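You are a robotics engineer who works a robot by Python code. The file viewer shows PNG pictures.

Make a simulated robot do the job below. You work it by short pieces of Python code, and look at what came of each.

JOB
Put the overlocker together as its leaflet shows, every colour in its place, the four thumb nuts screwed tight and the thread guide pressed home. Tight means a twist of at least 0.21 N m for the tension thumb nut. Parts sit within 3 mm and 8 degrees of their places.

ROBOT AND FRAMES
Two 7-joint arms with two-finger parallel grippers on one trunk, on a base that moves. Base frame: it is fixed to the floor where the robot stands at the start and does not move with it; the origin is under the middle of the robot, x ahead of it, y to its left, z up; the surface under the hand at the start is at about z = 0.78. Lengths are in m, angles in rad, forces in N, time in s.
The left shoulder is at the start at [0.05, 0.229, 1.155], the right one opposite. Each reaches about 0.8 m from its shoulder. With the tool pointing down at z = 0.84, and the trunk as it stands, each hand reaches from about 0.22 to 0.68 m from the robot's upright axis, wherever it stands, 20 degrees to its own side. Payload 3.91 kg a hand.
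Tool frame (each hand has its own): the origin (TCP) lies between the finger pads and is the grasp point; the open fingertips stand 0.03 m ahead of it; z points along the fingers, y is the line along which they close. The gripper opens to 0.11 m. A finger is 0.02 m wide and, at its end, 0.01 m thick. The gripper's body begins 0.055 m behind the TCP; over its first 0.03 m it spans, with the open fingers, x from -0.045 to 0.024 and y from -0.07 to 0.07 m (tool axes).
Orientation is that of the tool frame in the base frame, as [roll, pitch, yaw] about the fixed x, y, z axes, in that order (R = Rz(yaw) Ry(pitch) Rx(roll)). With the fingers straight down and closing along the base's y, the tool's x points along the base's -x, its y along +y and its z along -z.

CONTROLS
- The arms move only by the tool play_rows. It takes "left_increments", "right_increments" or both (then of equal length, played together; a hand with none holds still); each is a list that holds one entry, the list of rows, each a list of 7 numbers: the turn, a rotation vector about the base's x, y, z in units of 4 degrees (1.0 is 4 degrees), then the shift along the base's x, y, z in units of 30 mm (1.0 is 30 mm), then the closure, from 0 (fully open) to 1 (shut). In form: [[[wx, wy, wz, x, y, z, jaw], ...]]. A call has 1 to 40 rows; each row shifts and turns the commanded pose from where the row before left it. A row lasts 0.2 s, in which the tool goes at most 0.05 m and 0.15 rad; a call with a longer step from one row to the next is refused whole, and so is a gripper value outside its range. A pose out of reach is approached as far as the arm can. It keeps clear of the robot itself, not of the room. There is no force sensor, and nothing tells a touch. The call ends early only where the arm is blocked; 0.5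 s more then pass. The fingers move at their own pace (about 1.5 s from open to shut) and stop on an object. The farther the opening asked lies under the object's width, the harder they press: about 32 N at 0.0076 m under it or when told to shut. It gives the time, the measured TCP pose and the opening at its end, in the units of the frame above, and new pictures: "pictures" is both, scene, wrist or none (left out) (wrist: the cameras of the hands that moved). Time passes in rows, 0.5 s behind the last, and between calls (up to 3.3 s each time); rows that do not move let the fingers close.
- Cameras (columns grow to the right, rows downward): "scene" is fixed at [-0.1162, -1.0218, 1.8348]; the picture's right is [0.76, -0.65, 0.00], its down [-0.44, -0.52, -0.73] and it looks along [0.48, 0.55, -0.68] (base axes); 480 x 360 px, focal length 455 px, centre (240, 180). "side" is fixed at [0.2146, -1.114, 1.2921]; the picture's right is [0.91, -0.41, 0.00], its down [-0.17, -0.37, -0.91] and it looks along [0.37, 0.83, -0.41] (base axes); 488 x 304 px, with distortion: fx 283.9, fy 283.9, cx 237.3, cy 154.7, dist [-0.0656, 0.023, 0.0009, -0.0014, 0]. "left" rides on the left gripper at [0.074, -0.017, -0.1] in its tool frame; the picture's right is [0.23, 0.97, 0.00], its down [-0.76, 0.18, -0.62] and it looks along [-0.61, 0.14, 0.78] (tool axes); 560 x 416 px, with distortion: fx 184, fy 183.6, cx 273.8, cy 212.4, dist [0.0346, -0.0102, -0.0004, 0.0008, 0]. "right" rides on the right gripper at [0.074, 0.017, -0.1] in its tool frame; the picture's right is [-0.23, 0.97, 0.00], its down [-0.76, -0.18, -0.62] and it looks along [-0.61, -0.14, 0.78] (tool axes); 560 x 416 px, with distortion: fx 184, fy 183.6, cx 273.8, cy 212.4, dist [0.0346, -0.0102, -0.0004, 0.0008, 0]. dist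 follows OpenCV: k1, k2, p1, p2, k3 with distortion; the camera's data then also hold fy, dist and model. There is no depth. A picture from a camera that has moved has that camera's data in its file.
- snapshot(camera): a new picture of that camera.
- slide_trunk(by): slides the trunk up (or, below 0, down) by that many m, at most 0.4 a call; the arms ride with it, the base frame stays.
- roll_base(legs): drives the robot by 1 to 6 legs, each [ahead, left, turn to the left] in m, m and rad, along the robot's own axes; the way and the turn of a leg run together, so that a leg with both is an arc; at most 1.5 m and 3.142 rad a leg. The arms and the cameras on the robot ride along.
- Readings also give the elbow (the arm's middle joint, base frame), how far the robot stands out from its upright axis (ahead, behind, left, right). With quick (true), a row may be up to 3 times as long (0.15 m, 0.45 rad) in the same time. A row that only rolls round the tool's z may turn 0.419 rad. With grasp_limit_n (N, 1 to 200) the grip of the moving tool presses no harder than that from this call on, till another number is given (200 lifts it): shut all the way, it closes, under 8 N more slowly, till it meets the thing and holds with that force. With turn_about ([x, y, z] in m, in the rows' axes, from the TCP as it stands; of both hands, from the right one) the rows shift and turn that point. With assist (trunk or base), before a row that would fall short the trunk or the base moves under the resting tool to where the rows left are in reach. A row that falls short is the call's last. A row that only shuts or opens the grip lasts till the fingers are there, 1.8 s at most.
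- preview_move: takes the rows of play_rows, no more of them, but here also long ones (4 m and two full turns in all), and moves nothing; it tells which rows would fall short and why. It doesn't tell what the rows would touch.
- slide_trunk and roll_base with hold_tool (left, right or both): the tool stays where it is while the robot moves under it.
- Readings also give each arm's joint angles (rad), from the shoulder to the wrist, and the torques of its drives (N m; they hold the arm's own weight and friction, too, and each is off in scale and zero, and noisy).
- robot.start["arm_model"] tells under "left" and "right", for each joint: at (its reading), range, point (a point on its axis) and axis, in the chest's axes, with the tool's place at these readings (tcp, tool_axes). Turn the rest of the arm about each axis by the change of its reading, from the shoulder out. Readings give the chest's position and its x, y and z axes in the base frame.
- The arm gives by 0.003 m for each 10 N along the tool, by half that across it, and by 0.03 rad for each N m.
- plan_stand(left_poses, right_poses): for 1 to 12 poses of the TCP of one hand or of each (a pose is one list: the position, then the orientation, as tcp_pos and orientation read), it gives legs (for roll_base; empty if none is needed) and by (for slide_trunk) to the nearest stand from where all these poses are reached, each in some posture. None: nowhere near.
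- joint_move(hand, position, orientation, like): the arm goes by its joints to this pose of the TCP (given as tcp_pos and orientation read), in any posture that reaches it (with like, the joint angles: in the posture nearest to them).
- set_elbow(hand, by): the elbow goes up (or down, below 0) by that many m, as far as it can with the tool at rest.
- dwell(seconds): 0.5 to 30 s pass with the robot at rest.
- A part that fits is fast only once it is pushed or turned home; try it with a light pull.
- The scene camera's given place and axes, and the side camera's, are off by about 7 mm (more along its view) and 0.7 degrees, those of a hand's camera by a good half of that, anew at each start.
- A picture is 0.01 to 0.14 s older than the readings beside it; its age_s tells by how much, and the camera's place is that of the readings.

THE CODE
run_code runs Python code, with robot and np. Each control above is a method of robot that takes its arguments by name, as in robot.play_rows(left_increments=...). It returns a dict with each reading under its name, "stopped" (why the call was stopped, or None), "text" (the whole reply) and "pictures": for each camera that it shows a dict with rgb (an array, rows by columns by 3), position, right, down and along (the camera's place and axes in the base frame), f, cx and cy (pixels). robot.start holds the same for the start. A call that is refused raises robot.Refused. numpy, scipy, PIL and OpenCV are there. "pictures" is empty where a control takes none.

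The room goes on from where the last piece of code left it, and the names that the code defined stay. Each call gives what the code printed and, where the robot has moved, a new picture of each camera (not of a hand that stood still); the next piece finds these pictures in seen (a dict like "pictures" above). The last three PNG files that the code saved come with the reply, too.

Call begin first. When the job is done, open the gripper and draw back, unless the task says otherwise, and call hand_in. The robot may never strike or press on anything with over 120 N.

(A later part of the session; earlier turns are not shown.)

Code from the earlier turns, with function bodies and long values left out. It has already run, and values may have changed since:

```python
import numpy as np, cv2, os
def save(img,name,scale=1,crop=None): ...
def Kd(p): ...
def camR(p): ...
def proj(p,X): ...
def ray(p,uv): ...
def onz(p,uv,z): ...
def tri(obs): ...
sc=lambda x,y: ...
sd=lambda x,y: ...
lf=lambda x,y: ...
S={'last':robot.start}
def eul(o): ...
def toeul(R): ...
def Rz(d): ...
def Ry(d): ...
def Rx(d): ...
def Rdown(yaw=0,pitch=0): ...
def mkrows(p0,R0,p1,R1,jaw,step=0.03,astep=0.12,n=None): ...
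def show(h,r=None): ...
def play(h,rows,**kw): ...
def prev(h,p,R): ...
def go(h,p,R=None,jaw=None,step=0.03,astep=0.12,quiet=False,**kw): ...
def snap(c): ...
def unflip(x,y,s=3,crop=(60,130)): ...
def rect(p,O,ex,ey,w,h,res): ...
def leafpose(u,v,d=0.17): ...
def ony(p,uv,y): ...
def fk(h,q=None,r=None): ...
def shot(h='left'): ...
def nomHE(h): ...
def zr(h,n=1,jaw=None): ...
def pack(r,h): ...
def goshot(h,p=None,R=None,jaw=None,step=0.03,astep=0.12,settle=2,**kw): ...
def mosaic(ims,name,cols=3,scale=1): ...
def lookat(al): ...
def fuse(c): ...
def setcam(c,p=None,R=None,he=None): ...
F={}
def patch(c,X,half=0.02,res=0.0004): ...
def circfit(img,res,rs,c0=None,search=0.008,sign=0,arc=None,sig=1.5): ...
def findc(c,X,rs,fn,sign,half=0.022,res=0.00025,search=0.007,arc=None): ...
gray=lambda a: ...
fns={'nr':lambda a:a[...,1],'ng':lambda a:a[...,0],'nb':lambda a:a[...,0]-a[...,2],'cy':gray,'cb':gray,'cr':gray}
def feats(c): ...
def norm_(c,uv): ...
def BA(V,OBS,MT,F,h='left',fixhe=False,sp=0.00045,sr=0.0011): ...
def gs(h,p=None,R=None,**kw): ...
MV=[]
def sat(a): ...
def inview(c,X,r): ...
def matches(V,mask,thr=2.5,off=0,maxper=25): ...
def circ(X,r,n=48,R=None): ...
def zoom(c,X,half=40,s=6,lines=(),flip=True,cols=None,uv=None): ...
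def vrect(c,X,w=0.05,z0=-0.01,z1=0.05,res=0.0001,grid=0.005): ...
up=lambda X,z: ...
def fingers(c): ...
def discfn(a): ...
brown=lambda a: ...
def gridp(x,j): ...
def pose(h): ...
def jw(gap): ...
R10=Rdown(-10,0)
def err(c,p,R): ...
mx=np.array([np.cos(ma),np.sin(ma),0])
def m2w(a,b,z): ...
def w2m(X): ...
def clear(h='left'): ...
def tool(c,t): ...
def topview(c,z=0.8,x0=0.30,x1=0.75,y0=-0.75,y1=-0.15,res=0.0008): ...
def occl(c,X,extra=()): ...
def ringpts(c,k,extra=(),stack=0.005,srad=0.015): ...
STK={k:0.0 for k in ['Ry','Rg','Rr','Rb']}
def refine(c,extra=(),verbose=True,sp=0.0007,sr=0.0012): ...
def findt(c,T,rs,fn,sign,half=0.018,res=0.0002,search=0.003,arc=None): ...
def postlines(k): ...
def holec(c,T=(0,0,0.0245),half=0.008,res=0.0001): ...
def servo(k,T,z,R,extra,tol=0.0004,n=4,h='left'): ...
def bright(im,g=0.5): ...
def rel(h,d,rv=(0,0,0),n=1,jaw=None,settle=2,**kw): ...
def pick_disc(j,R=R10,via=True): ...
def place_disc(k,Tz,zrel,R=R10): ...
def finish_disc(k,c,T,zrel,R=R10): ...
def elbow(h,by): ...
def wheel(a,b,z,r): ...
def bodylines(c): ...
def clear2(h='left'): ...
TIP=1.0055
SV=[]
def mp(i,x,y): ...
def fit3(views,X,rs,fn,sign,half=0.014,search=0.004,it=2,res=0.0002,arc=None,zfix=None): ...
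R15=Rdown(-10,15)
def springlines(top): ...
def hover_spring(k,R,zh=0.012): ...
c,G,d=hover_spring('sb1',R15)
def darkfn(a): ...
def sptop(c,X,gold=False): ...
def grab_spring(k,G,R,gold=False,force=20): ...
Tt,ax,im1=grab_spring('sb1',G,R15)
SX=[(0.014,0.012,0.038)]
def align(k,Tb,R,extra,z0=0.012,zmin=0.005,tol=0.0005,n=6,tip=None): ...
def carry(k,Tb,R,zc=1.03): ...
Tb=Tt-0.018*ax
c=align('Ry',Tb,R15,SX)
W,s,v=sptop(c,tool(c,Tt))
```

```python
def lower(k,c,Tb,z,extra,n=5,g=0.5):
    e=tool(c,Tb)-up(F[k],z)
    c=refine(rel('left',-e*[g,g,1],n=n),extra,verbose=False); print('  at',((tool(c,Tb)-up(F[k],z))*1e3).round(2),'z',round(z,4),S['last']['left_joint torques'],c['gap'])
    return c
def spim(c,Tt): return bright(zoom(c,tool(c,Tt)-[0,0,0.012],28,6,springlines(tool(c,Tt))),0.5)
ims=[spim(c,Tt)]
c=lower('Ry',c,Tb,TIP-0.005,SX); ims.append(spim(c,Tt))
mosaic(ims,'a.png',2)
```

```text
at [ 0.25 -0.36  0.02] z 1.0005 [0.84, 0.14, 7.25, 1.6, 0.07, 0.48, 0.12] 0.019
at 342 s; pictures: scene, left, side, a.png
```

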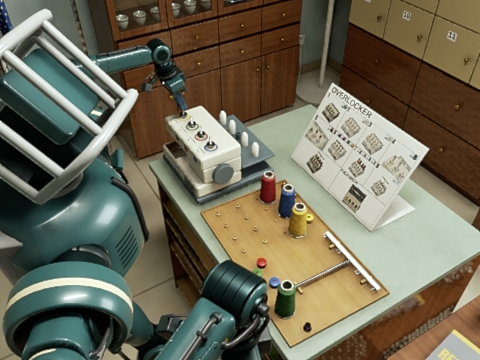

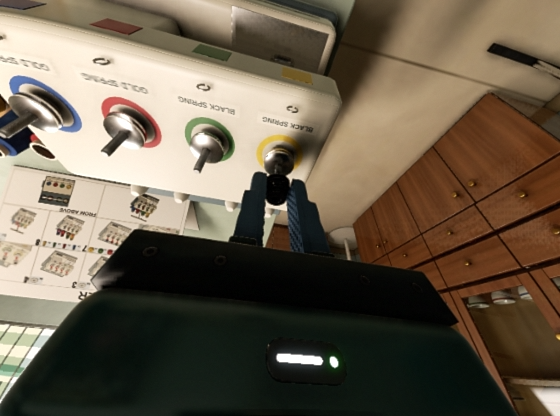

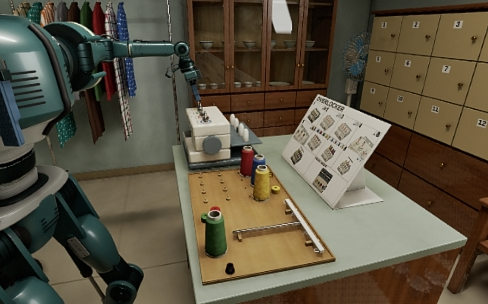

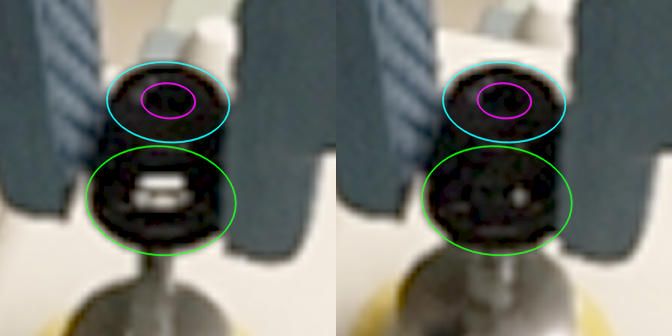

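```python
def finish_spring(k,c,Tt,Tb,R):
    c=lower(k,c,Tb,0.992,SX,n=3); c=lower(k,c,Tb,0.9815,SX,n=3); ims=[spim(c,Tt)]
    STK[k]=0.034
    c=rel('left',[0,0,0],jaw=jw(0.04),settle=3)
    p0,_=pose('left'); c=refine(gs('left',up(p0,1.06),R,step=0.02,settle=1),verbose=False)
    ims.append(bright(zoom(c,up(F[k],0.99),28,6,springlines(up(F[k],0.9975))),0.5)); return ims
ims=finish_spring('Ry',c,Tt,Tb,R15)
go('left',[0.50,-0.30,1.07],R10,step=0.04,quiet=True)
GV=[]
for p,y,pt in [([0.42,-0.56,0.96],-30,0),([0.40,-0.66,0.95],-30,0),([0.38,-0.68,0.95],-80,0),([0.40,-0.66,0.95],20,0)]:
    t=prev('left',p,Rdown(y,pt))
    if 'every' not in t: print(p,y,t); continue
    GV.append(gs('left',p,Rdown(y,pt),astep=0.14,step=0.04)); show('left')
mosaic(ims,'a.png',2)
mosaic([c['rgb'][:260,60:500] for c in GV],'b.png',2,1.5)
```

```text
at [ 0.29 -0.25 -0.95] z 0.992 [0.6, -0.33, 7.3, 1.74, 0.04, 0.46, 0.11] 0.019
  at [ 0.47 -0.54  0.32] z 0.9815 [0.75, -0.45, 7.22, 1.46, 0.04, 0.47, 0.1] 0.019
left t 351.6 pos [0.4212, -0.5601, 0.9628] ori [-3.135, -0.005, 2.624] gap 0.04 q [1.368, 0.321, -1.548, 1.475, 1.391, -1.511, 1.138] stopped None
left t 352.7 pos [0.3997, -0.6612, 0.9498] ori [3.137, -0.001, 2.614] gap 0.04 q [1.351, -0.045, -1.539, 1.026, 1.36, -1.497, 1.049] stopped None
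left t 354.6 pos [0.3791, -0.6788, 0.9492] ori [3.141, 0.005, 1.744] gap 0.04 q [1.374, -0.113, -1.592, 0.981, 1.405, -1.461, 0.209] stopped None
left t 357.7 pos [0.4008, -0.6606, 0.9501] ori [3.142, -0.004, -2.784] gap 0.04 q [1.33, -0.04, -1.496, 1.03, 1.323, -1.517, 1.923] stopped None
at 358 s; pictures: scene, left, side, a.png, b.png
```

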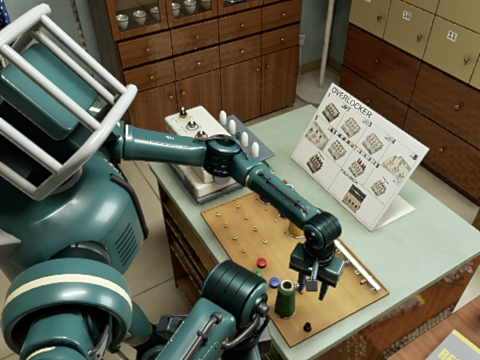

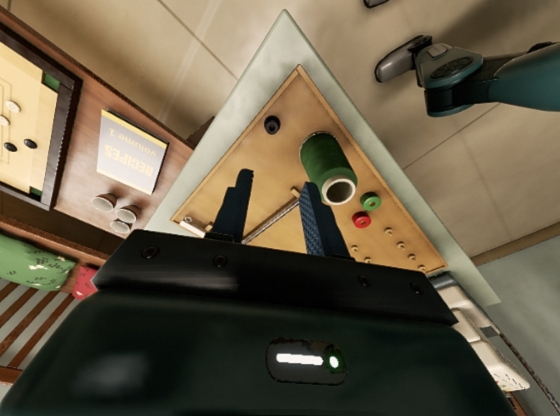

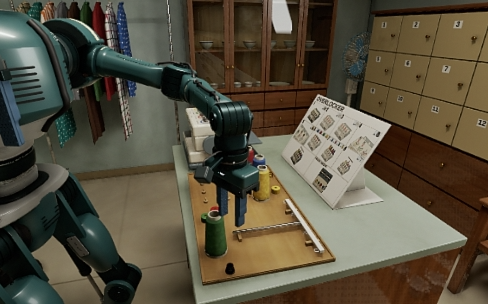

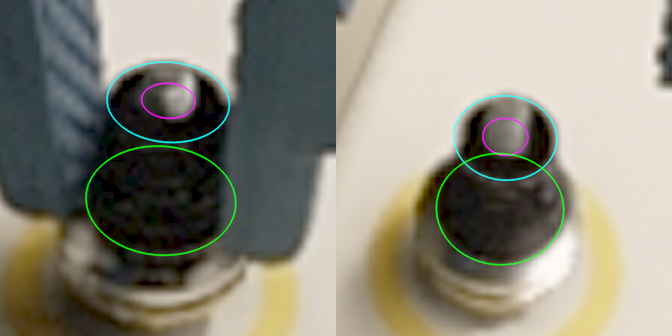

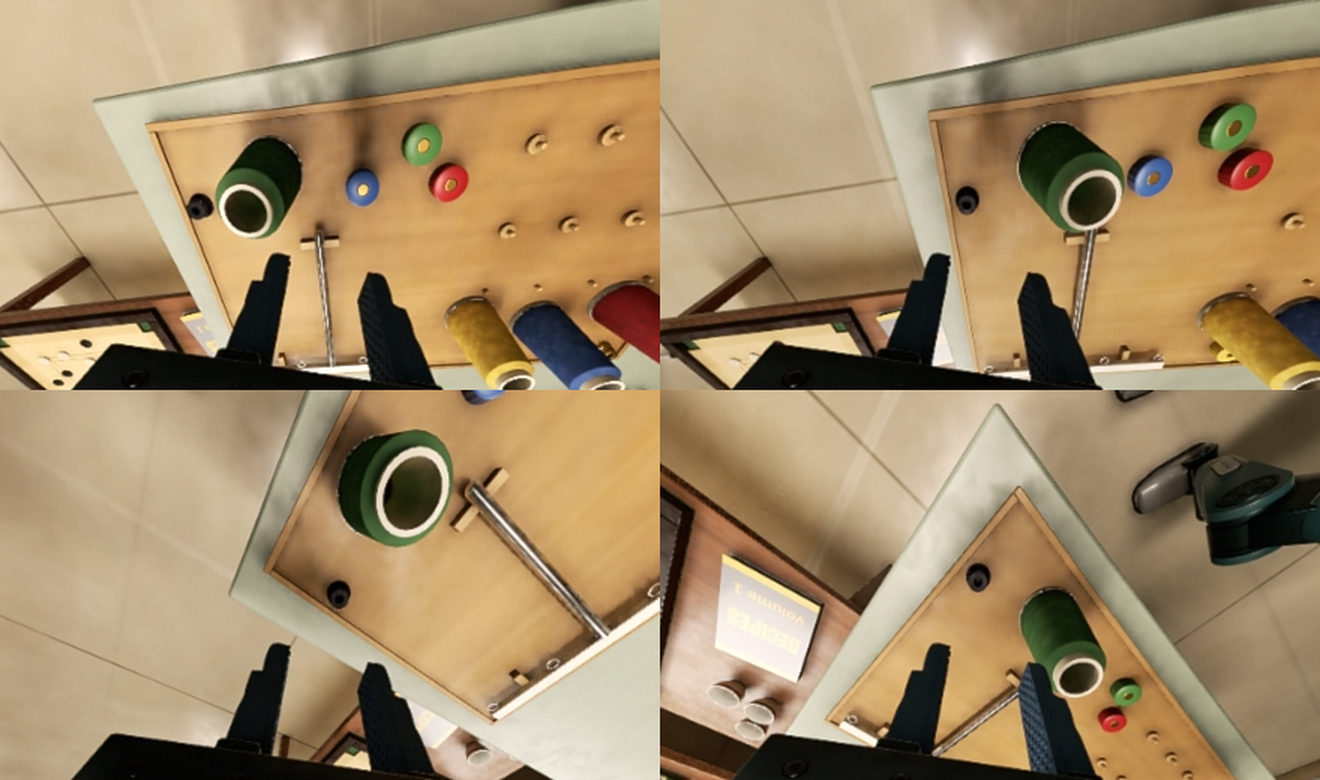

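```python
def mp2(i,x,y): return (60+(x-660*(i%2)+.5)/1.5-.5,(y-390*(i//2)+.5)/1.5-.5)
X,e=tri([(GV[i],mp2(i,*uv)) for i,uv in {0:(196,208),1:(967,202),2:(339,596),3:(978,578)}.items()]); print(X,e)
F['sb2'],e,r,vs=fit3(GV,up(X,0.805),[0.0033],darkfn,1,search=0.003); print(F['sb2'],e); allv=vs
X,e=tri([(GV[i],mp2(i,*uv)) for i,uv in {0:(248,211),1:(1092,202),2:(415,489),3:(1078,677)}.items()]); print(X,e)
F['cg'],e,r,vs=fit3(GV,X,[0.012,0.0125,0.013],gray,1,half=0.025,res=0.0004); print(F['cg'],e); allv+=vs
F['nr']=np.array([0.4355,-0.452,0.8035])
for k in ('nr','ng','nb'):
    F[k],e,r,vs=fit3([GV[0],GV[1],GV[3]][:2 if k=='nb' else 3],F[k],[0.004,0.0045,0.005],fns[k],-1,half=0.02,res=0.0003,search=0.006,zfix=0.8035); print(k,F[k],e); allv+=vs
mosaic([cv2.resize(bright(v,0.7),(130,130)) for v in allv],'a.png',8)
print('corner nr',tri([(GV[0],mp2(0,147,123)),(GV[1],mp2(1,930,112)),(GV[2],mp2(2,265,570)),(GV[3],mp2(3,1020,487))]))
print('corner fr',tri([(GV[2],mp2(2,495,725)),(GV[3],mp2(3,826,720))]))
print(F['sb2']-F['cg'])
```

```text
[ 0.3898 -0.6734  0.8   ] [[0.8, 0.4], [-0.3, -0.1], [-0.7, 0.5], [0.4, 0.4]]
[ 0.3907 -0.6733  0.8058] 1.0
[ 0.3852 -0.5964  0.8949] [[1.0, 0.9], [0.1, -1.0], [-1.6, 2.1], [0.5, 0.4]]
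[ 0.3845 -0.5977  0.8974] 0.8
nr [ 0.4363 -0.4529  0.8035] 0
ng [ 0.4007 -0.4733  0.8035] 0
nb [ 0.4178 -0.5239  0.8035] 0
corner nr (array([ 0.3236, -0.6799,  0.7892]), [[0.6, 1.4], [-0.4, -0.3], [-0.6, -0.7], [0.1, -0.1]])
corner fr (array([ 0.6379, -0.7429,  0.7891]), [[-0.8, -0.6], [-0.5, 0.8]])
[ 0.0062 -0.0756 -0.0916]
at 358 s; pictures: a.png
```

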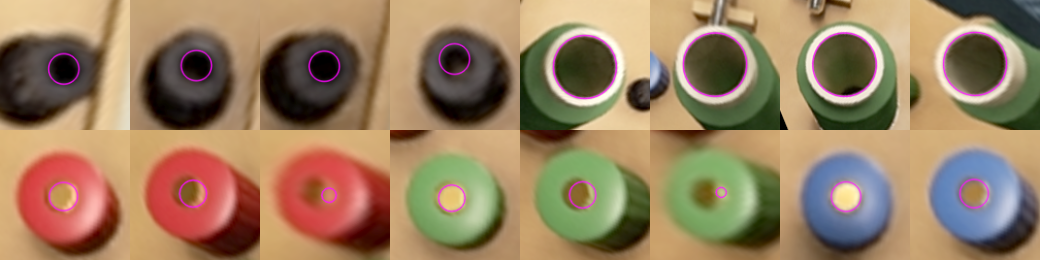

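```python
R101=Rdown(-101,0)
go('left',up(F['sb2'],0.96),R101,astep=0.14,quiet=True)
print(prev('left',up(F['sb2'],0.822),R101))
F['sb2'][2]=0.8052
c,G,d=hover_spring('sb2',R101); show('left')
W,s,v=sptop(c,F['sb2']); print((W-F['sb2'])*1e3,s)
save(bright(zoom(c,F['sb2'],50,6,springlines(F['sb2'])),0.7),'a.png')
```

```text
every row is in reach
spring off [ 0.7 -1.2  0. ] 0.51 hand err (array([ 0.7,  1.2, -0.4]), array([-2.2, -4.5,  2.8])) (np.float64(0.315), np.float64(0.348))
left t 363.8 pos [0.3914, -0.6714, 0.8443] ori [3.137, 0.0, 1.382] gap 0.04 q [1.189, -0.176, -1.655, 0.742, 1.314, -1.285, -0.288] stopped None
[ 0.8486 -0.8023  0.    ] 0.44998987141610414
at 364 s; pictures: scene, left, side, a.png
```

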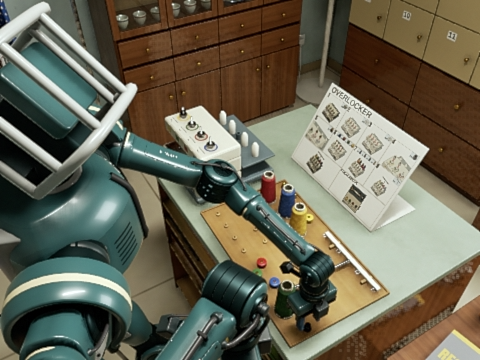

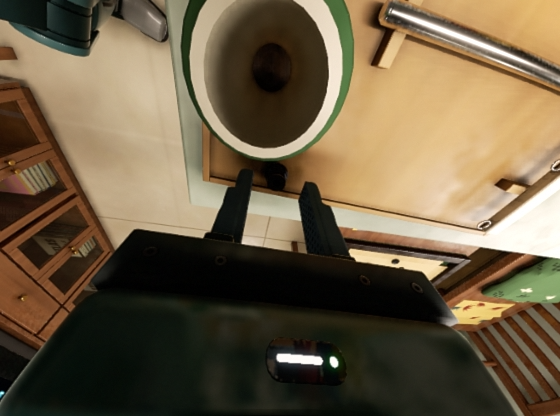

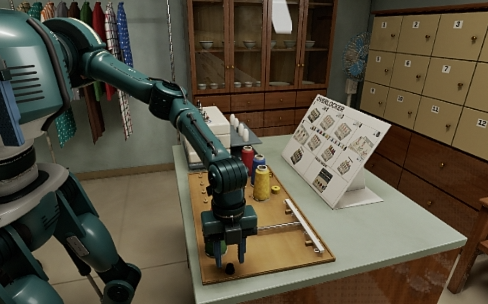

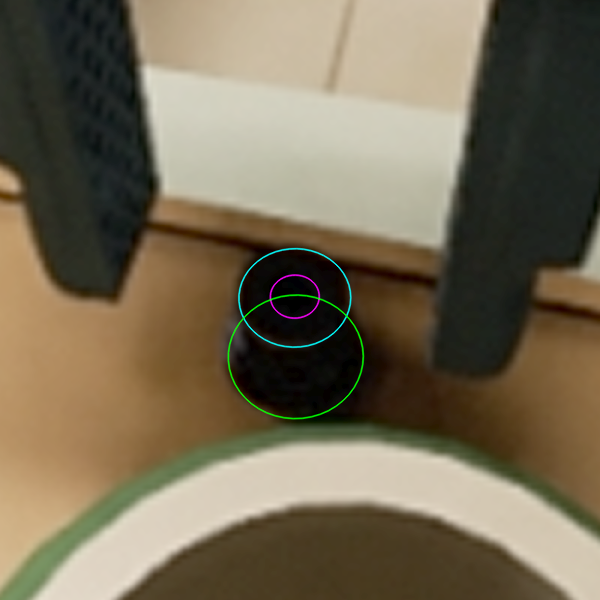

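```python
Tt,ax,im1=grab_spring('sb2',G,R101)
Tb=Tt-0.018*ax
go('left',up(F['sb2'],0.97),R101,quiet=True)
go('left',[0.45,-0.45,1.06],Rdown(-40,0),step=0.04,astep=0.14,quiet=True)
carry('Rg',Tb,R10)
c=align('Rg',Tb,R10,SX)
W,s,v=sptop(c,tool(c,Tt)); print('in hand off',((W-tool(c,Tt))*1e3).round(1),s,'gap',c['gap'])
mosaic(im1,'a.png',3,0.8)
mosaic([bright(zoom(c,tool(c,Tb),30,8,L),0.5) for L in ([],springlines(tool(c,Tt))+[np.array([up(F['Rg'],0.98),up(F['Rg'],TIP)])])],'b.png',2)
```

```text
at grasp: spring off [ 0.6 -1.7  0. ] hand (array([ 0.3,  0.8, -0.2]), array([-1.4, -4.8,  3.2]))
gap 0.0193 Ttop [-0.9  0.  16.4]
in hand off [-0.5  0.4  0. ] gap 0.0193
  e [ 0.35 -0.55  0.12] [2.7 1.5 2.9]
  e [ 0.5  -0.5   0.15] [1.7 1.2 2.9]
  e [ 0.5  -0.53  0.51] [1.8 1.  2.9]
  e [ 0.56 -0.6  -0.94] [2.4 1.5 3.4]
  e [ 0.2  -0.23  0.43] [1.6 0.2 2.9]
in hand off [ 0.1 -0.4  0. ] 0.2544720507075859 gap 0.0193
at 380 s; pictures: scene, left, side, a.png, b.png
```

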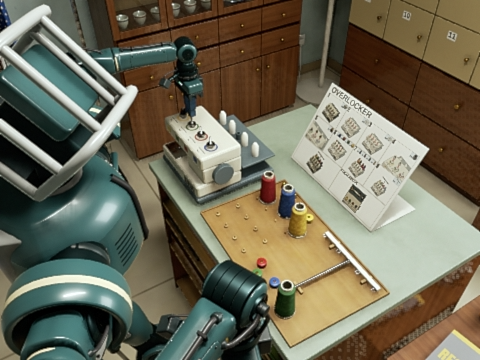

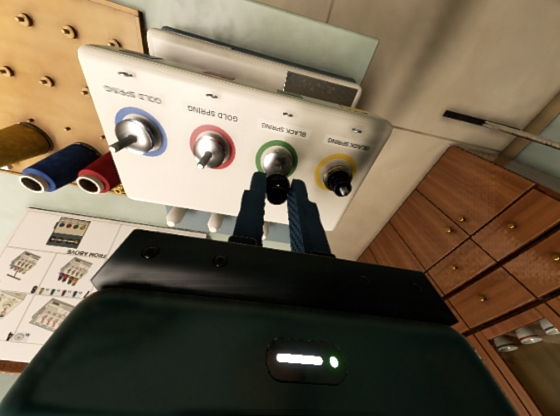

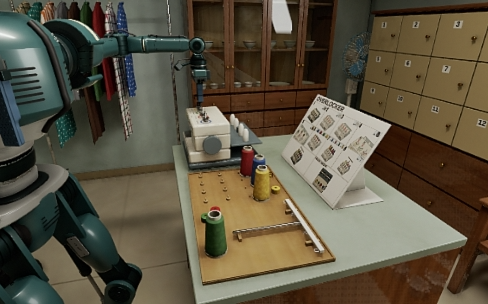

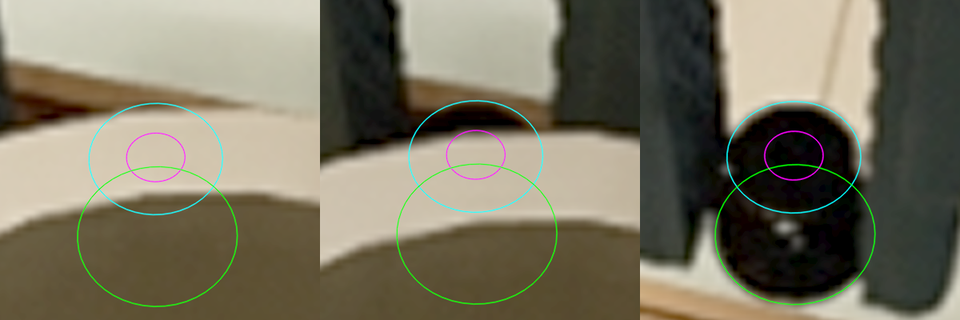

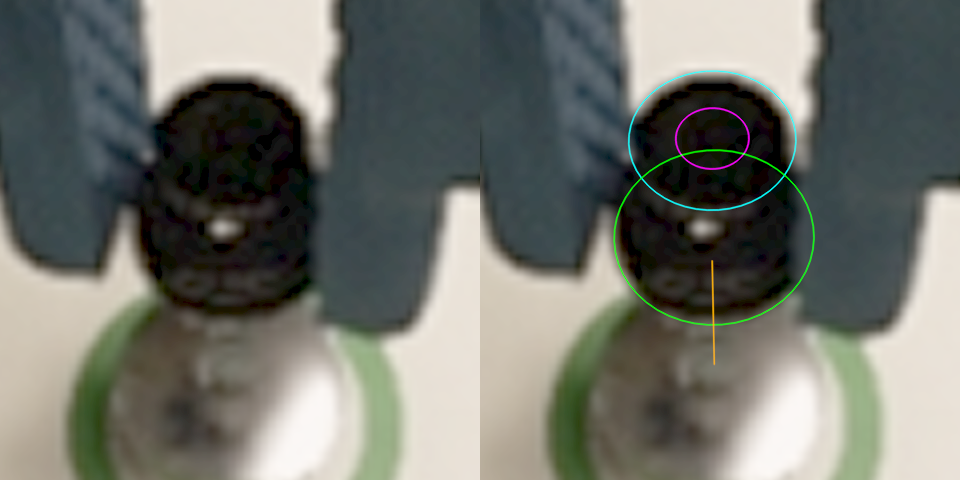

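```python
def shift(c1,c2,T,half=9):
    u=np.round(proj(c1,tool(c1,T))[0]).astype(int)
    a=cv2.cvtColor(c1['rgb'],cv2.COLOR_RGB2GRAY).astype(np.float32); b=cv2.cvtColor(c2['rgb'],cv2.COLOR_RGB2GRAY).astype(np.float32)
    A=cv2.resize(a[u[1]-half:u[1]+half+1,u[0]-half+2:u[0]+half-1],None,fx=4,fy=4,interpolation=cv2.INTER_CUBIC)
    B=cv2.resize(b[u[1]-half-6:u[1]+half+7,u[0]-half-1:u[0]+half+2],None,fx=4,fy=4,interpolation=cv2.INTER_CUBIC)
    m=cv2.matchTemplate(B,A,cv2.TM_CCOEFF_NORMED); j=np.unravel_index(m.argmax(),m.shape)
    return np.array([j[1]/4-3,j[0]/4-6]),float(m.max())
c0=c; ims=[spim(c,Tt)]
c=lower('Rg',c,Tb,TIP-0.005,SX); ims.append(spim(c,Tt)); sh,q=shift(c0,c,Tt); print(sh,q)
if np.abs(sh).max()<=0.5 and q>0.8: ims+=finish_spring('Rg',c,Tt,Tb,R10)
mosaic(ims,'a.png',4)
```

```text
at [-0.03  0.21 -0.67] z 1.0005 [2.65, 2.91, 6.8, 1.5, 0.09, 0.28, 0.08] 0.0193
[0. 0.] 0.999072253704071
  at [-0.19  0.91 -0.18] z 0.992 [3.03, 3.0, 6.81, 1.37, -0.09, 0.07, 0.17] 0.0193
  at [-0.22  0.85  1.12] z 0.9815 [2.9, 3.33, 7.03, 1.39, 0.06, 0.19, 0.1] 0.0193
at 387 s; pictures: scene, left, side, a.png
```

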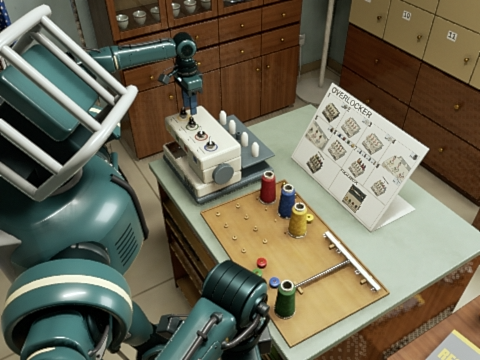

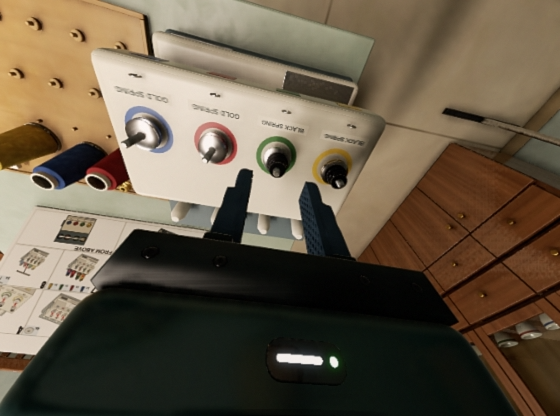

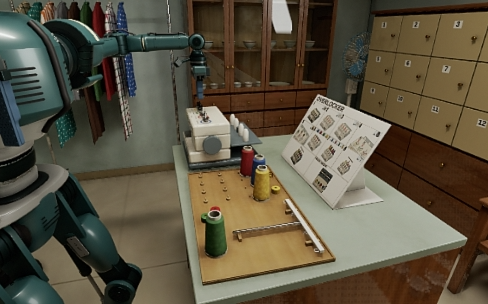

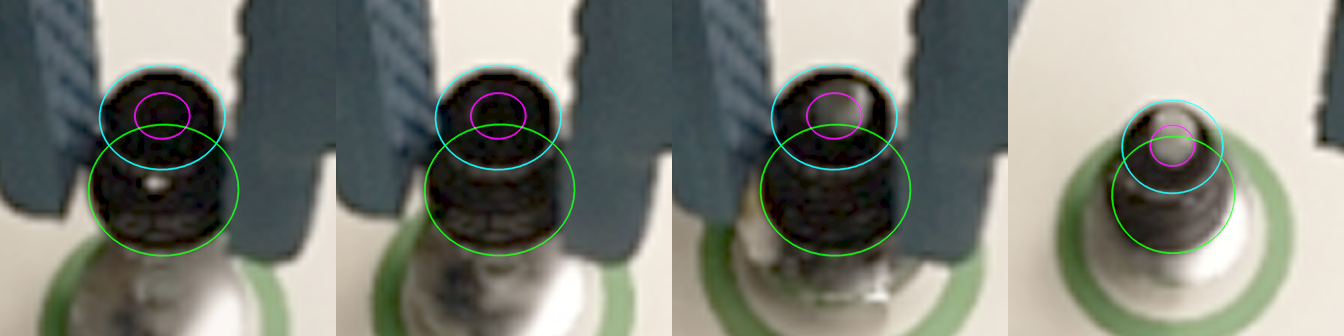

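```python
Xc,e=tri([(SV[2],mp(2,1385,183)),(SV[3],mp(3,260,547)),(SV[4],mp(4,899,335))]); print('corner',Xc,e)
ba=np.radians(-11.5); bx=np.array([np.cos(ba),np.sin(ba),0]); by=np.array([-np.sin(ba),np.cos(ba),0])
for k in ('sg1','sg2','ny'): print(k,(F[k]-Xc)@bx,(F[k]-Xc)@by)
go('left',[0.52,-0.25,1.07],R10,step=0.04,quiet=True)
r=robot.roll_base(legs=[[0.06,0.018,0.0]]); S['last']=r; print(r['robot x, y, heading'],r['stopped'])
R11=Rdown(-11.5,0)
go('left',up(F['sg2'],0.97),R11,step=0.04); print(prev('left',up(F['sg2'],0.822),R11)); 
go('left',up(F['sg2'],0.90),R11,jaw=jw(0.036)); elbow('left',0.05); print(clear2())
c=gs('left',up(F['sg2'],0.846),R11,step=0.015); print(clear2())
W,s,v=sptop(c,F['sg2'],True); print((W-F['sg2'])*1e3,s)
save(bright(zoom(c,F['sg2'],50,6,springlines(F['sg2'])),0.7),'a.png')
```

```text
corner [ 0.7392 -0.2335  0.7845] [[-0.8, -0.1], [-0.7, 0.7], [-0.9, -1.3]]
sg1 -0.021562159165690598 -0.03450416316123661
sg2 -0.020167892534297502 -0.0895104074574334
ny -0.038155005572123535 -0.1998129533738625
[0.0403, -0.3815, -0.504] None
left t 391.3 pos [0.7001, -0.3188, 0.9706] ori [3.138, -0.004, 2.942] gap 0.0407 q [1.26, 0.843, -1.29, 1.203, 1.361, -1.545, 0.634] stopped None
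every row is in reach
left t 392.4 pos [0.701, -0.3165, 0.9002] ori [-3.14, 0.006, 2.939] gap 0.0365 q [1.154, 0.792, -1.326, 1.096, 1.337, -1.382, 0.588] stopped None
elbow [0.4922, -0.1281, 1.1935] [1.403, 0.796, -1.798, 1.096, 1.621, -1.204, 0.606]
(np.float64(0.184), np.float64(0.173))
(np.float64(0.147), np.float64(0.145))
[-0.6873 -0.3811  0.    ] 2.0967937653515247
at 395 s; pictures: scene, right, left, side, a.png
```

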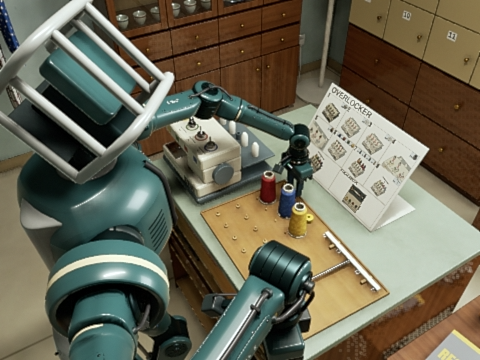

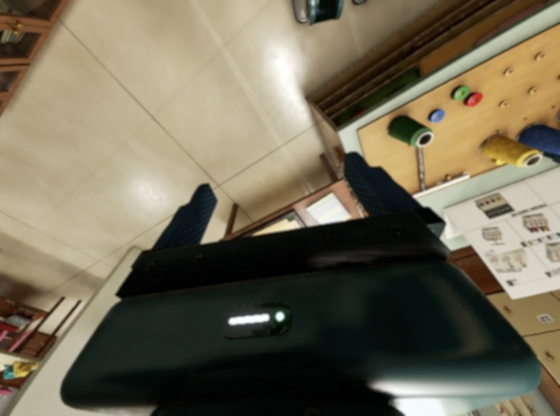

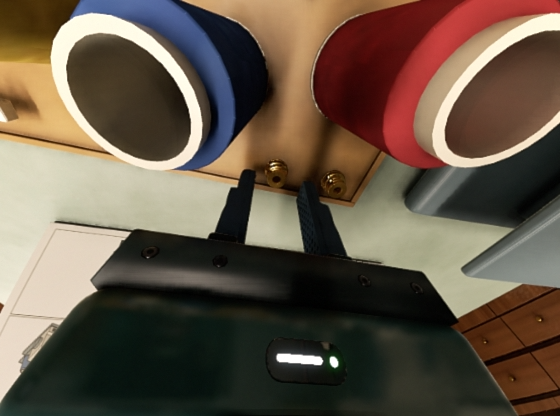

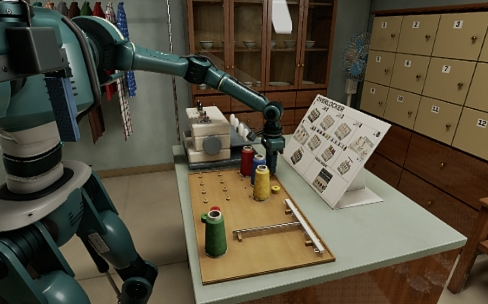

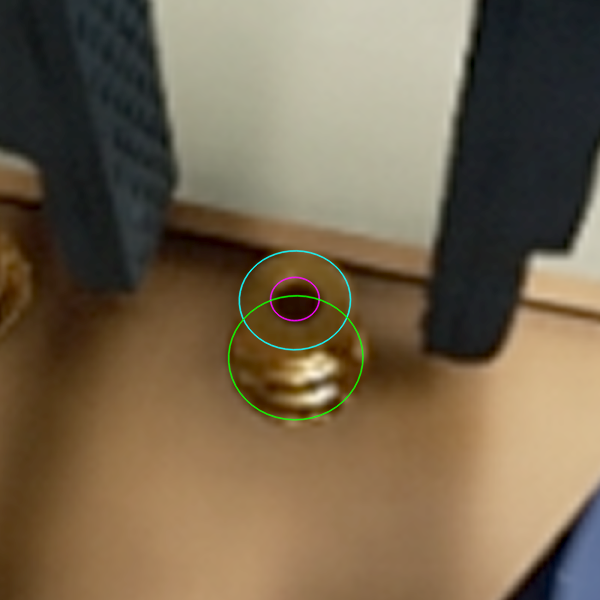

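```python
F['sg2'][2]=0.805; F['sg2'][:2]+=[-0.0003,-0.0002]
Tt,ax,im1=grab_spring('sg2',up(F['sg2'],0.822),R11,gold=True)
Tb=Tt-0.018*ax
carry('Rr',Tb,R10)
c=align('Rr',Tb,R10,SX)
W,s,v=sptop(c,tool(c,Tt),True); print('in hand off',((W-tool(c,Tt))*1e3).round(1),s,'gap',c['gap'])
mosaic(im1,'a.png',3,0.8)
mosaic([bright(zoom(c,tool(c,Tb),30,8,L),0.5) for L in ([],springlines(tool(c,Tt))+[np.array([up(F['Rr'],0.98),up(F['Rr'],TIP)])])],'b.png',2)
```

```text
at grasp: spring off [ 0.1 -0.3  0. ] hand (array([ 0.8, -0.8,  0.3]), array([-2.5,  5.7,  0.3]))
gap 0.0182 Ttop [ 0.9  0.  17.3]
in hand off [ 0.1 -0.1  0. ] gap 0.0182
  e [-0.33  0.67 -0.56] [ 1.5 -0.9 -1.3]
  e [-0.35  0.57 -1.09] [ 1.1 -1.3 -1.3]
  e [ 0.31 -0.02 -0.15] [ 1.  -0.7 -1.5]
in hand off [-0.1  0.   0. ] 1.485519104983737 gap 0.0182
at 407 s; pictures: scene, left, side, a.png, b.png
```

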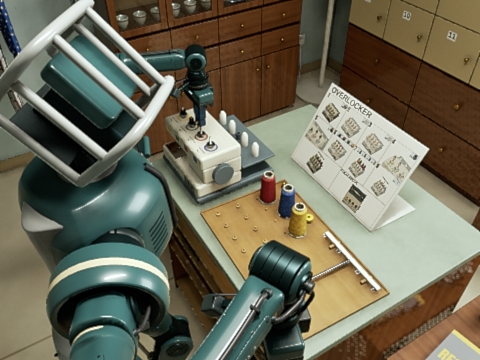

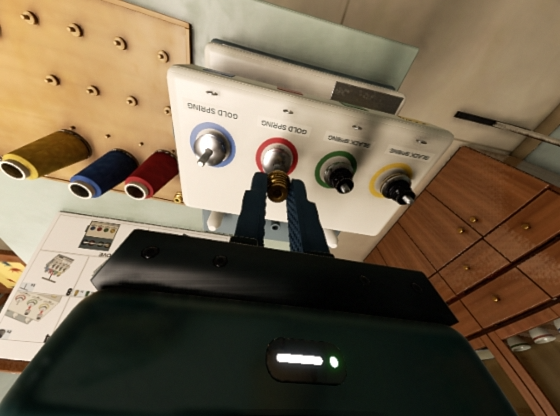

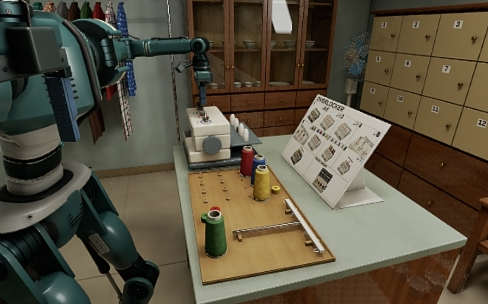

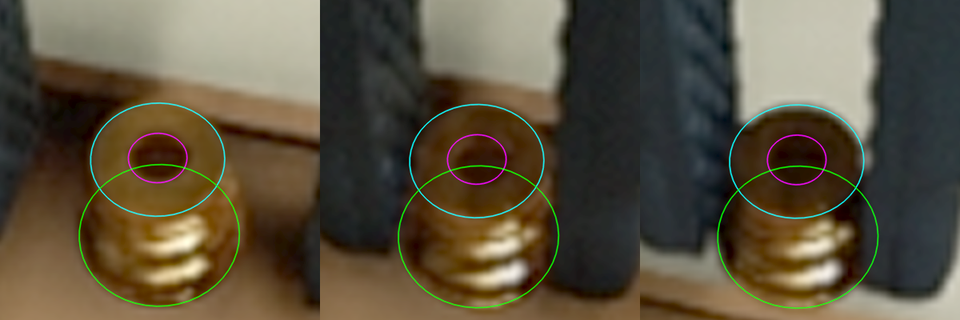

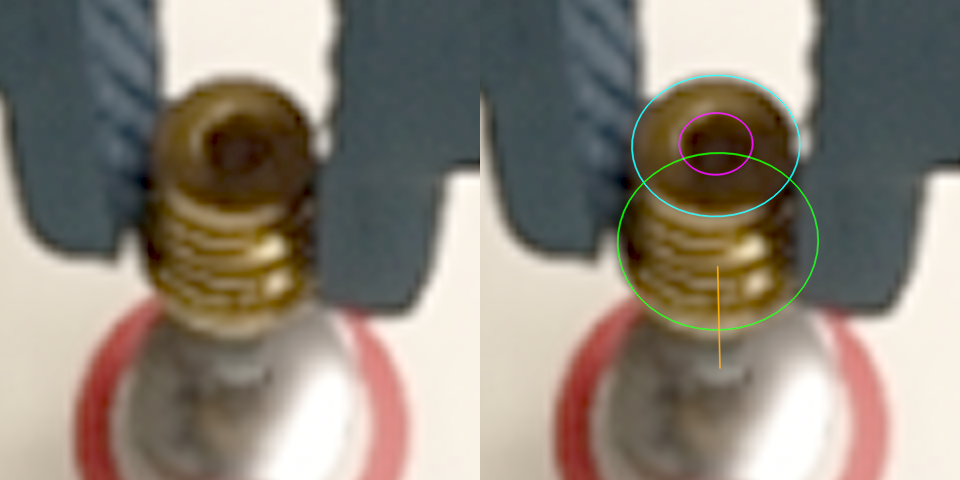

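```python
c0=c; ims=[spim(c,Tt)]
c=lower('Rr',c,Tb,TIP-0.005,SX); ims.append(spim(c,Tt)); sh,q=shift(c0,c,Tt); print(sh,q)
ok=np.abs(sh).max()<=0.5 and q>0.8
if ok: ims+=finish_spring('Rr',c,Tt,Tb,R10)
mosaic(ims,'a.png',4)
if ok:
    go('left',up(F['sg1'],1.06),R11,step=0.04,quiet=True)
    go('left',up(F['sg1'],0.92),R11,jaw=jw(0.034),step=0.04); elbow('left',0.06); print(clear2())
    c=gs('left',up(F['sg1'],0.846),R11,step=0.015); print(clear2())
    W,s,v=sptop(c,F['sg1'],True); print((W-F['sg1'])*1e3,s)
    save(bright(zoom(c,F['sg1'],50,6,springlines(F['sg1'])),0.7),'b.png')
```

```text
at [0.6  0.01 0.59] z 1.0005 [1.36, -1.34, 6.84, 1.85, 0.11, 0.22, 0.1] 0.0182
[0. 0.] 0.9979749917984009
  at [ 0.24 -0.34 -0.62] z 0.992 [1.68, -1.13, 6.81, 1.67, 0.09, 0.22, 0.08] 0.0182
  at [0.09 0.88 0.18] z 0.9815 [1.44, -0.4, 6.88, 1.88, 0.03, 0.19, 0.12] 0.0182
left t 417.0 pos [0.7117, -0.2652, 0.9174] ori [3.14, -0.003, 2.936] gap 0.0339 q [1.316, 0.906, -1.599, 1.1, 1.532, -1.3, 0.496] stopped None
elbow [0.4927, -0.1154, 1.2515] [1.62, 0.824, -2.217, 1.087, 1.918, -1.061, 0.454]
(np.float64(0.198), np.float64(0.205))
(np.float64(0.143), np.float64(0.158))
[ 0.0087 -1.1002  0.    ] 2.108662269690931
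at 420 s; pictures: scene, left, side, a.png, b.png
```

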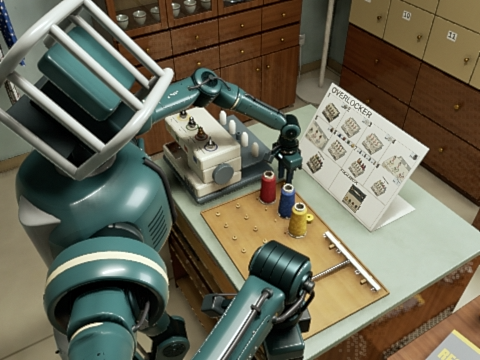

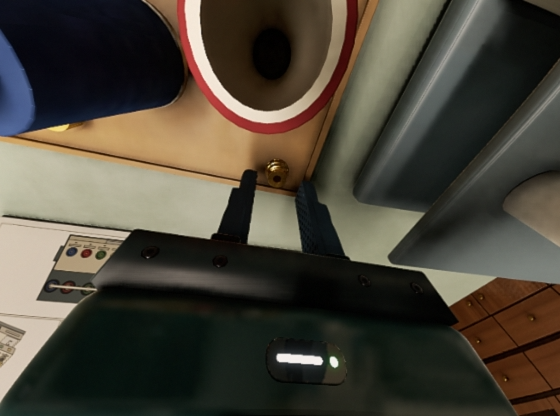

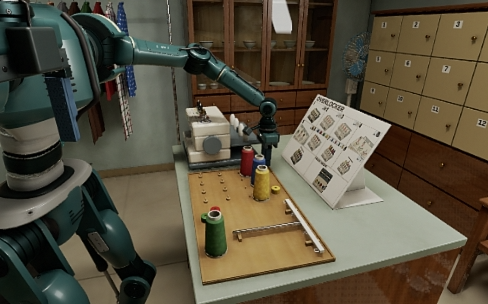

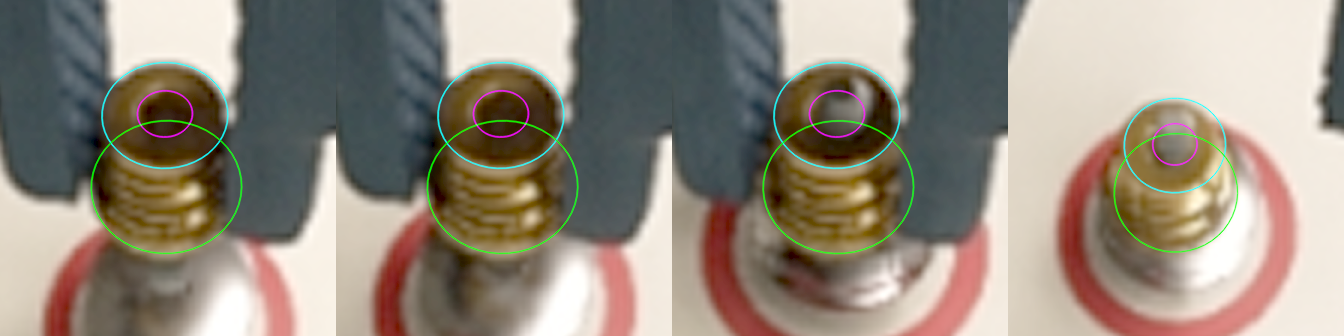

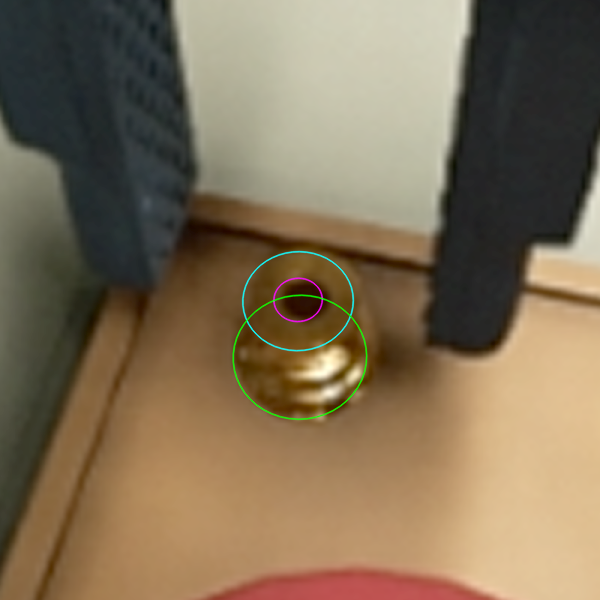

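```python
print('shelf corner',w2m(tri([(c,(390,261)),(MV[12],(272,186)),(SV[2],mp(2,1460,217))])[0]),'spring',w2m(F['sg1']))
F['sg1'][:2]+=[0,-0.0006]
Tt,ax,im1=grab_spring('sg1',up(F['sg1'],0.822),R11,gold=True)
Tb=Tt-0.018*ax
carry('Rb',Tb,R10)
c=align('Rb',Tb,R10,SX)
W,s,v=sptop(c,tool(c,Tt),True); d=W-tool(c,Tt); print('in hand off',(d*1e3).round(1),s,'gap',c['gap'])
ims=[spim(c,Tt)]
if np.linalg.norm(d)<0.0007:
    c0=c; c=lower('Rb',c,Tb,TIP-0.005,SX); ims.append(spim(c,Tt)); sh,q=shift(c0,c,Tt); print(sh,q)
    if np.abs(sh).max()<=0.5 and q>0.8: ims+=finish_spring('Rb',c,Tt,Tb,R10)
mosaic(im1,'a.png',3,0.6); mosaic(ims,'b.png',4)
```

```text
shelf corner [ 0.217  -0.1381  0.8723] spring [ 0.2059 -0.2152  0.805 ]
at grasp: spring off [-1.4  1.3  0. ] hand (array([-0.5,  1.4,  0.4]), array([2.1, 1.7, 3.5]))
gap 0.0185 Ttop [-0.8  0.  17.5]
in hand off [ 1.5 -2.1  0. ] gap 0.0183
  e [-0.99  0.53 -1.41] [ 0.9  0.  -0.9]
  e [-0.15 -0.18 -0.09] [ 2.1  0.1 -1.3]
in hand off [ 0.5 -3.4  0. ] 2.1057611292988536 gap 0.0178
at 432 s; pictures: scene, left, side, a.png, b.png
```

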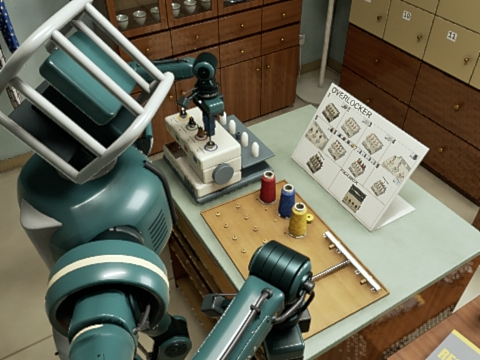

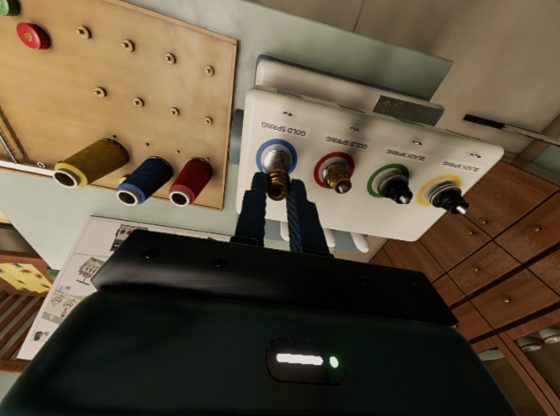

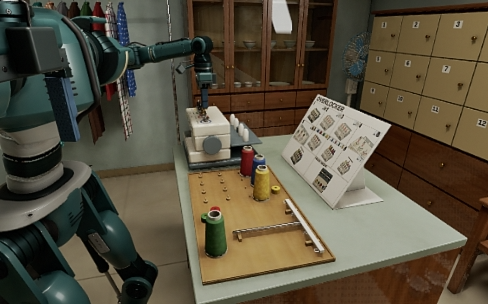

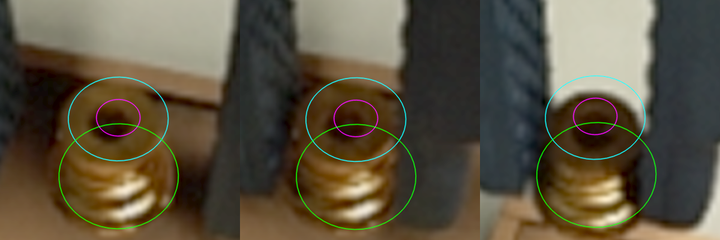

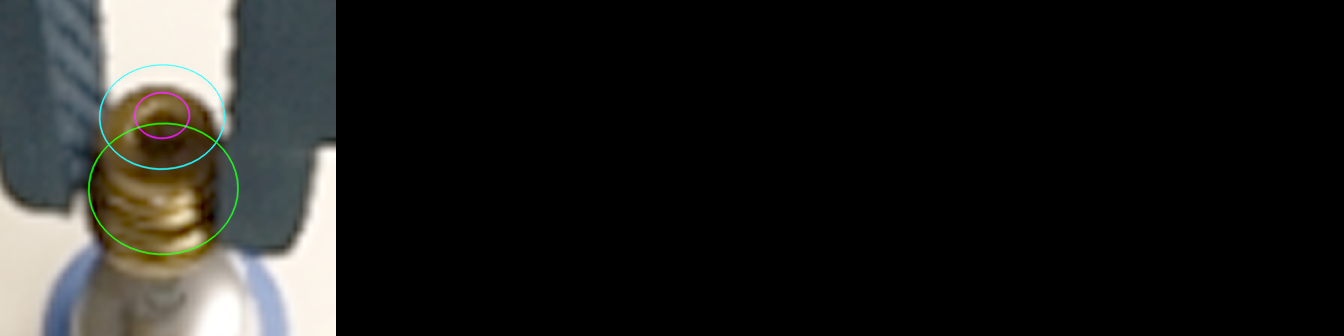

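```python
c=refine(rel('left',[0.0002,0.0001,0],settle=0),SX,verbose=False)
Tt2=Tt+np.array([0.0004,0,0.004]); W,s,v=sptop(c,tool(c,Tt2),True); d=W-tool(c,Tt2); print((d*1e3).round(1),c['gap'])
dt=c['R'].T@d; Tt2=Tt2+np.array([0,0,dt[0]/0.62]); Tb2=Tt2-0.018*ax; print(Tt2,tool(c,Tb2)-up(F['Rb'],TIP))
ims=[spim(c,Tt2)]
c0=c; c=lower('Rb',c,Tb2,TIP-0.005,SX,n=4); ims.append(spim(c,Tt2)); sh,q=shift(c0,c,Tt2); print(sh,q)
if np.abs(sh).max()<=0.75 and q>0.8: ims+=finish_spring('Rb',c,Tt2,Tb2,R10)
mosaic(ims,'b.png',4)
```

```text
[0.3 0.2 0. ] 0.0178
[-0.0004  0.      0.0211] [-0.0002  0.0004  0.0052]
  at [-0.27  0.67 -0.14] z 1.0005 [2.06, -7.18, 6.42, 2.04, 0.15, 0.15, 0.08] 0.0156
[-1.   -0.25] 0.9526799321174622
at 434 s; pictures: scene, left, side, b.png
```

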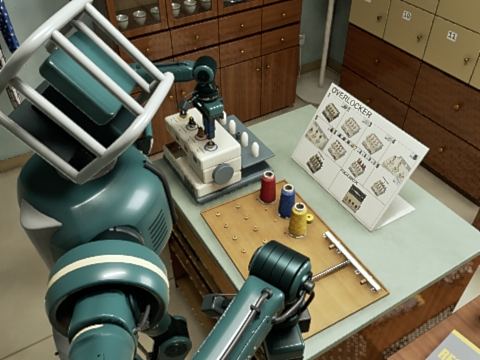

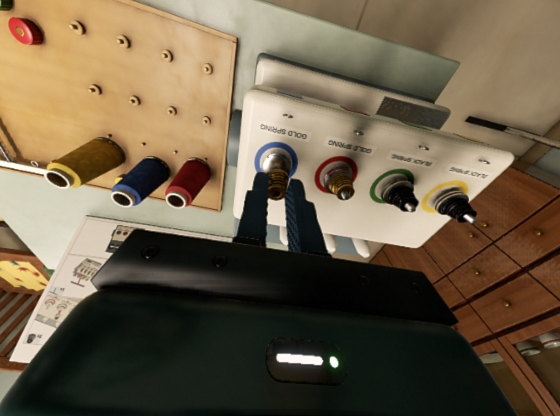

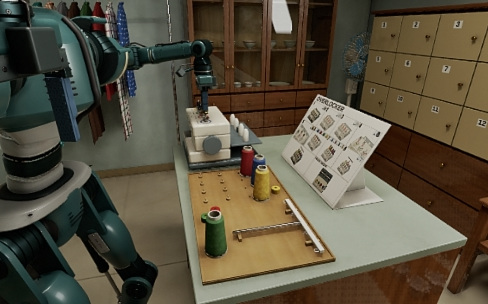

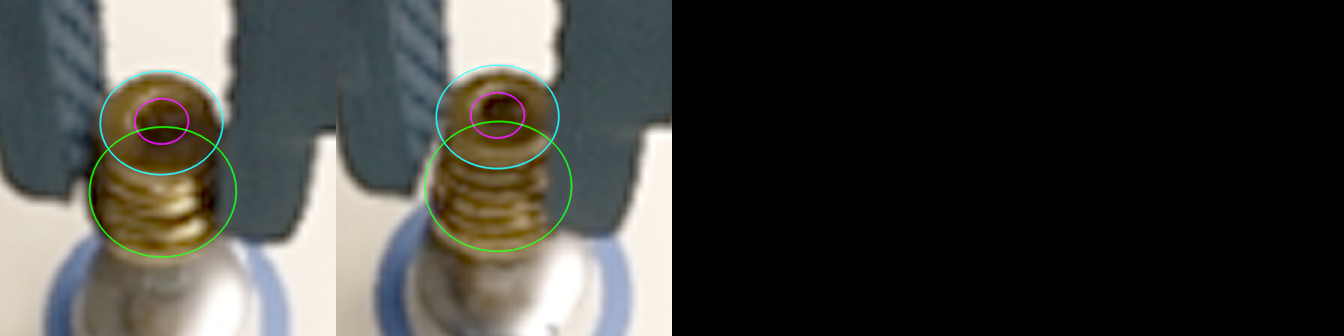

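```python
ims=[bright(zoom(c,tool(c,Tt2)-[0,0,0.012],22,12),0.6)]
c=refine(rel('left',[0,-0.0005,-0.005],n=3),SX,verbose=False); print((tool(c,Tb2)-up(F['Rb'],TIP))*1e3,c['gap'],S['last']['left_joint torques'])
ims.append(bright(zoom(c,tool(c,Tt2)-[0,0,0.012],22,12),0.6))
mosaic(ims,'a.png',2)
```

```text
[-0.6228  0.3676 -8.4016] 0.0156 [1.67, -6.95, 5.67, 2.17, -0.01, 0.98, 0.11]
at 435 s; pictures: scene, left, side, a.png
```

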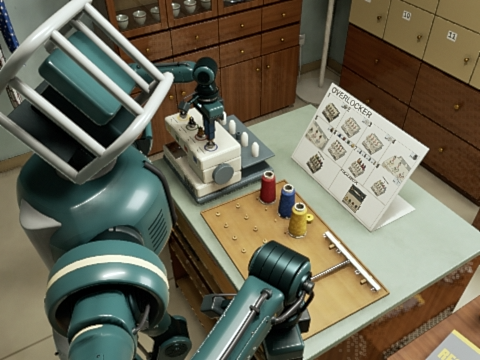

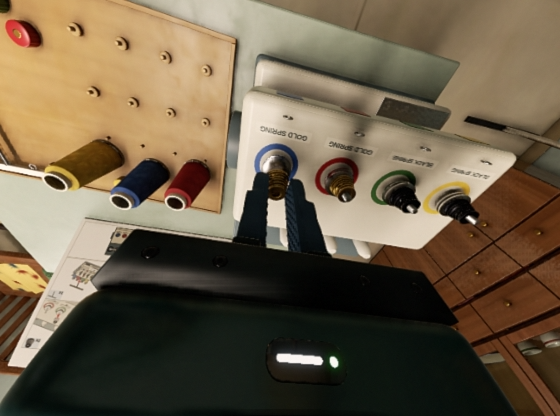

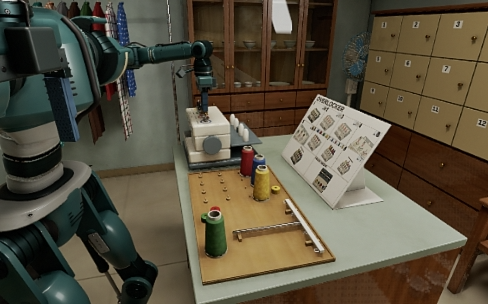

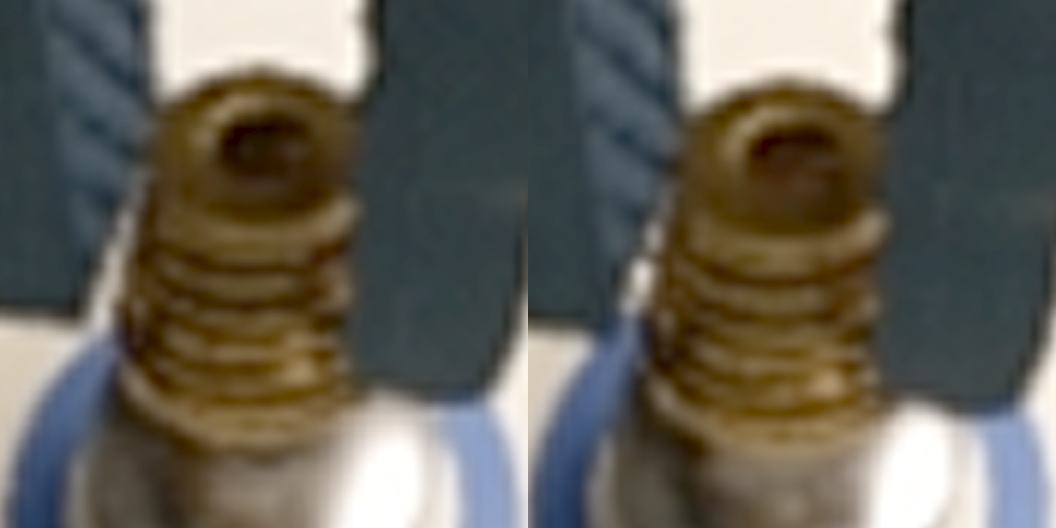

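```python
c=refine(rel('left',-0.0025*mx+[0,0.0005,0.0015],n=3),SX,verbose=False); print((tool(c,Tb2)-up(F['Rb'],TIP))*1e3,c['gap'],S['last']['left_joint torques'])
ims=[bright(zoom(c,tool(c,Tt2)-[0,0,0.012],22,12),0.6)]
c=refine(rel('left',[0,0,-0.004],n=3),SX,verbose=False); print((tool(c,Tb2)-up(F['Rb'],TIP))*1e3,c['gap'],S['last']['left_joint torques'])
ims.append(bright(zoom(c,tool(c,Tt2)-[0,0,0.012],22,12),0.6))
mosaic(ims,'a.png',2)
```

```text
[-1.8083  0.3289 -8.976 ] 0.0155 [1.74, -6.04, 5.9, 2.43, 0.39, -0.22, 0.09]
[ -2.3654   0.3034 -12.3136] 0.0155 [1.49, -5.81, 6.09, 2.67, 0.25, -0.24, 0.08]
at 437 s; pictures: scene, left, side, a.png
```

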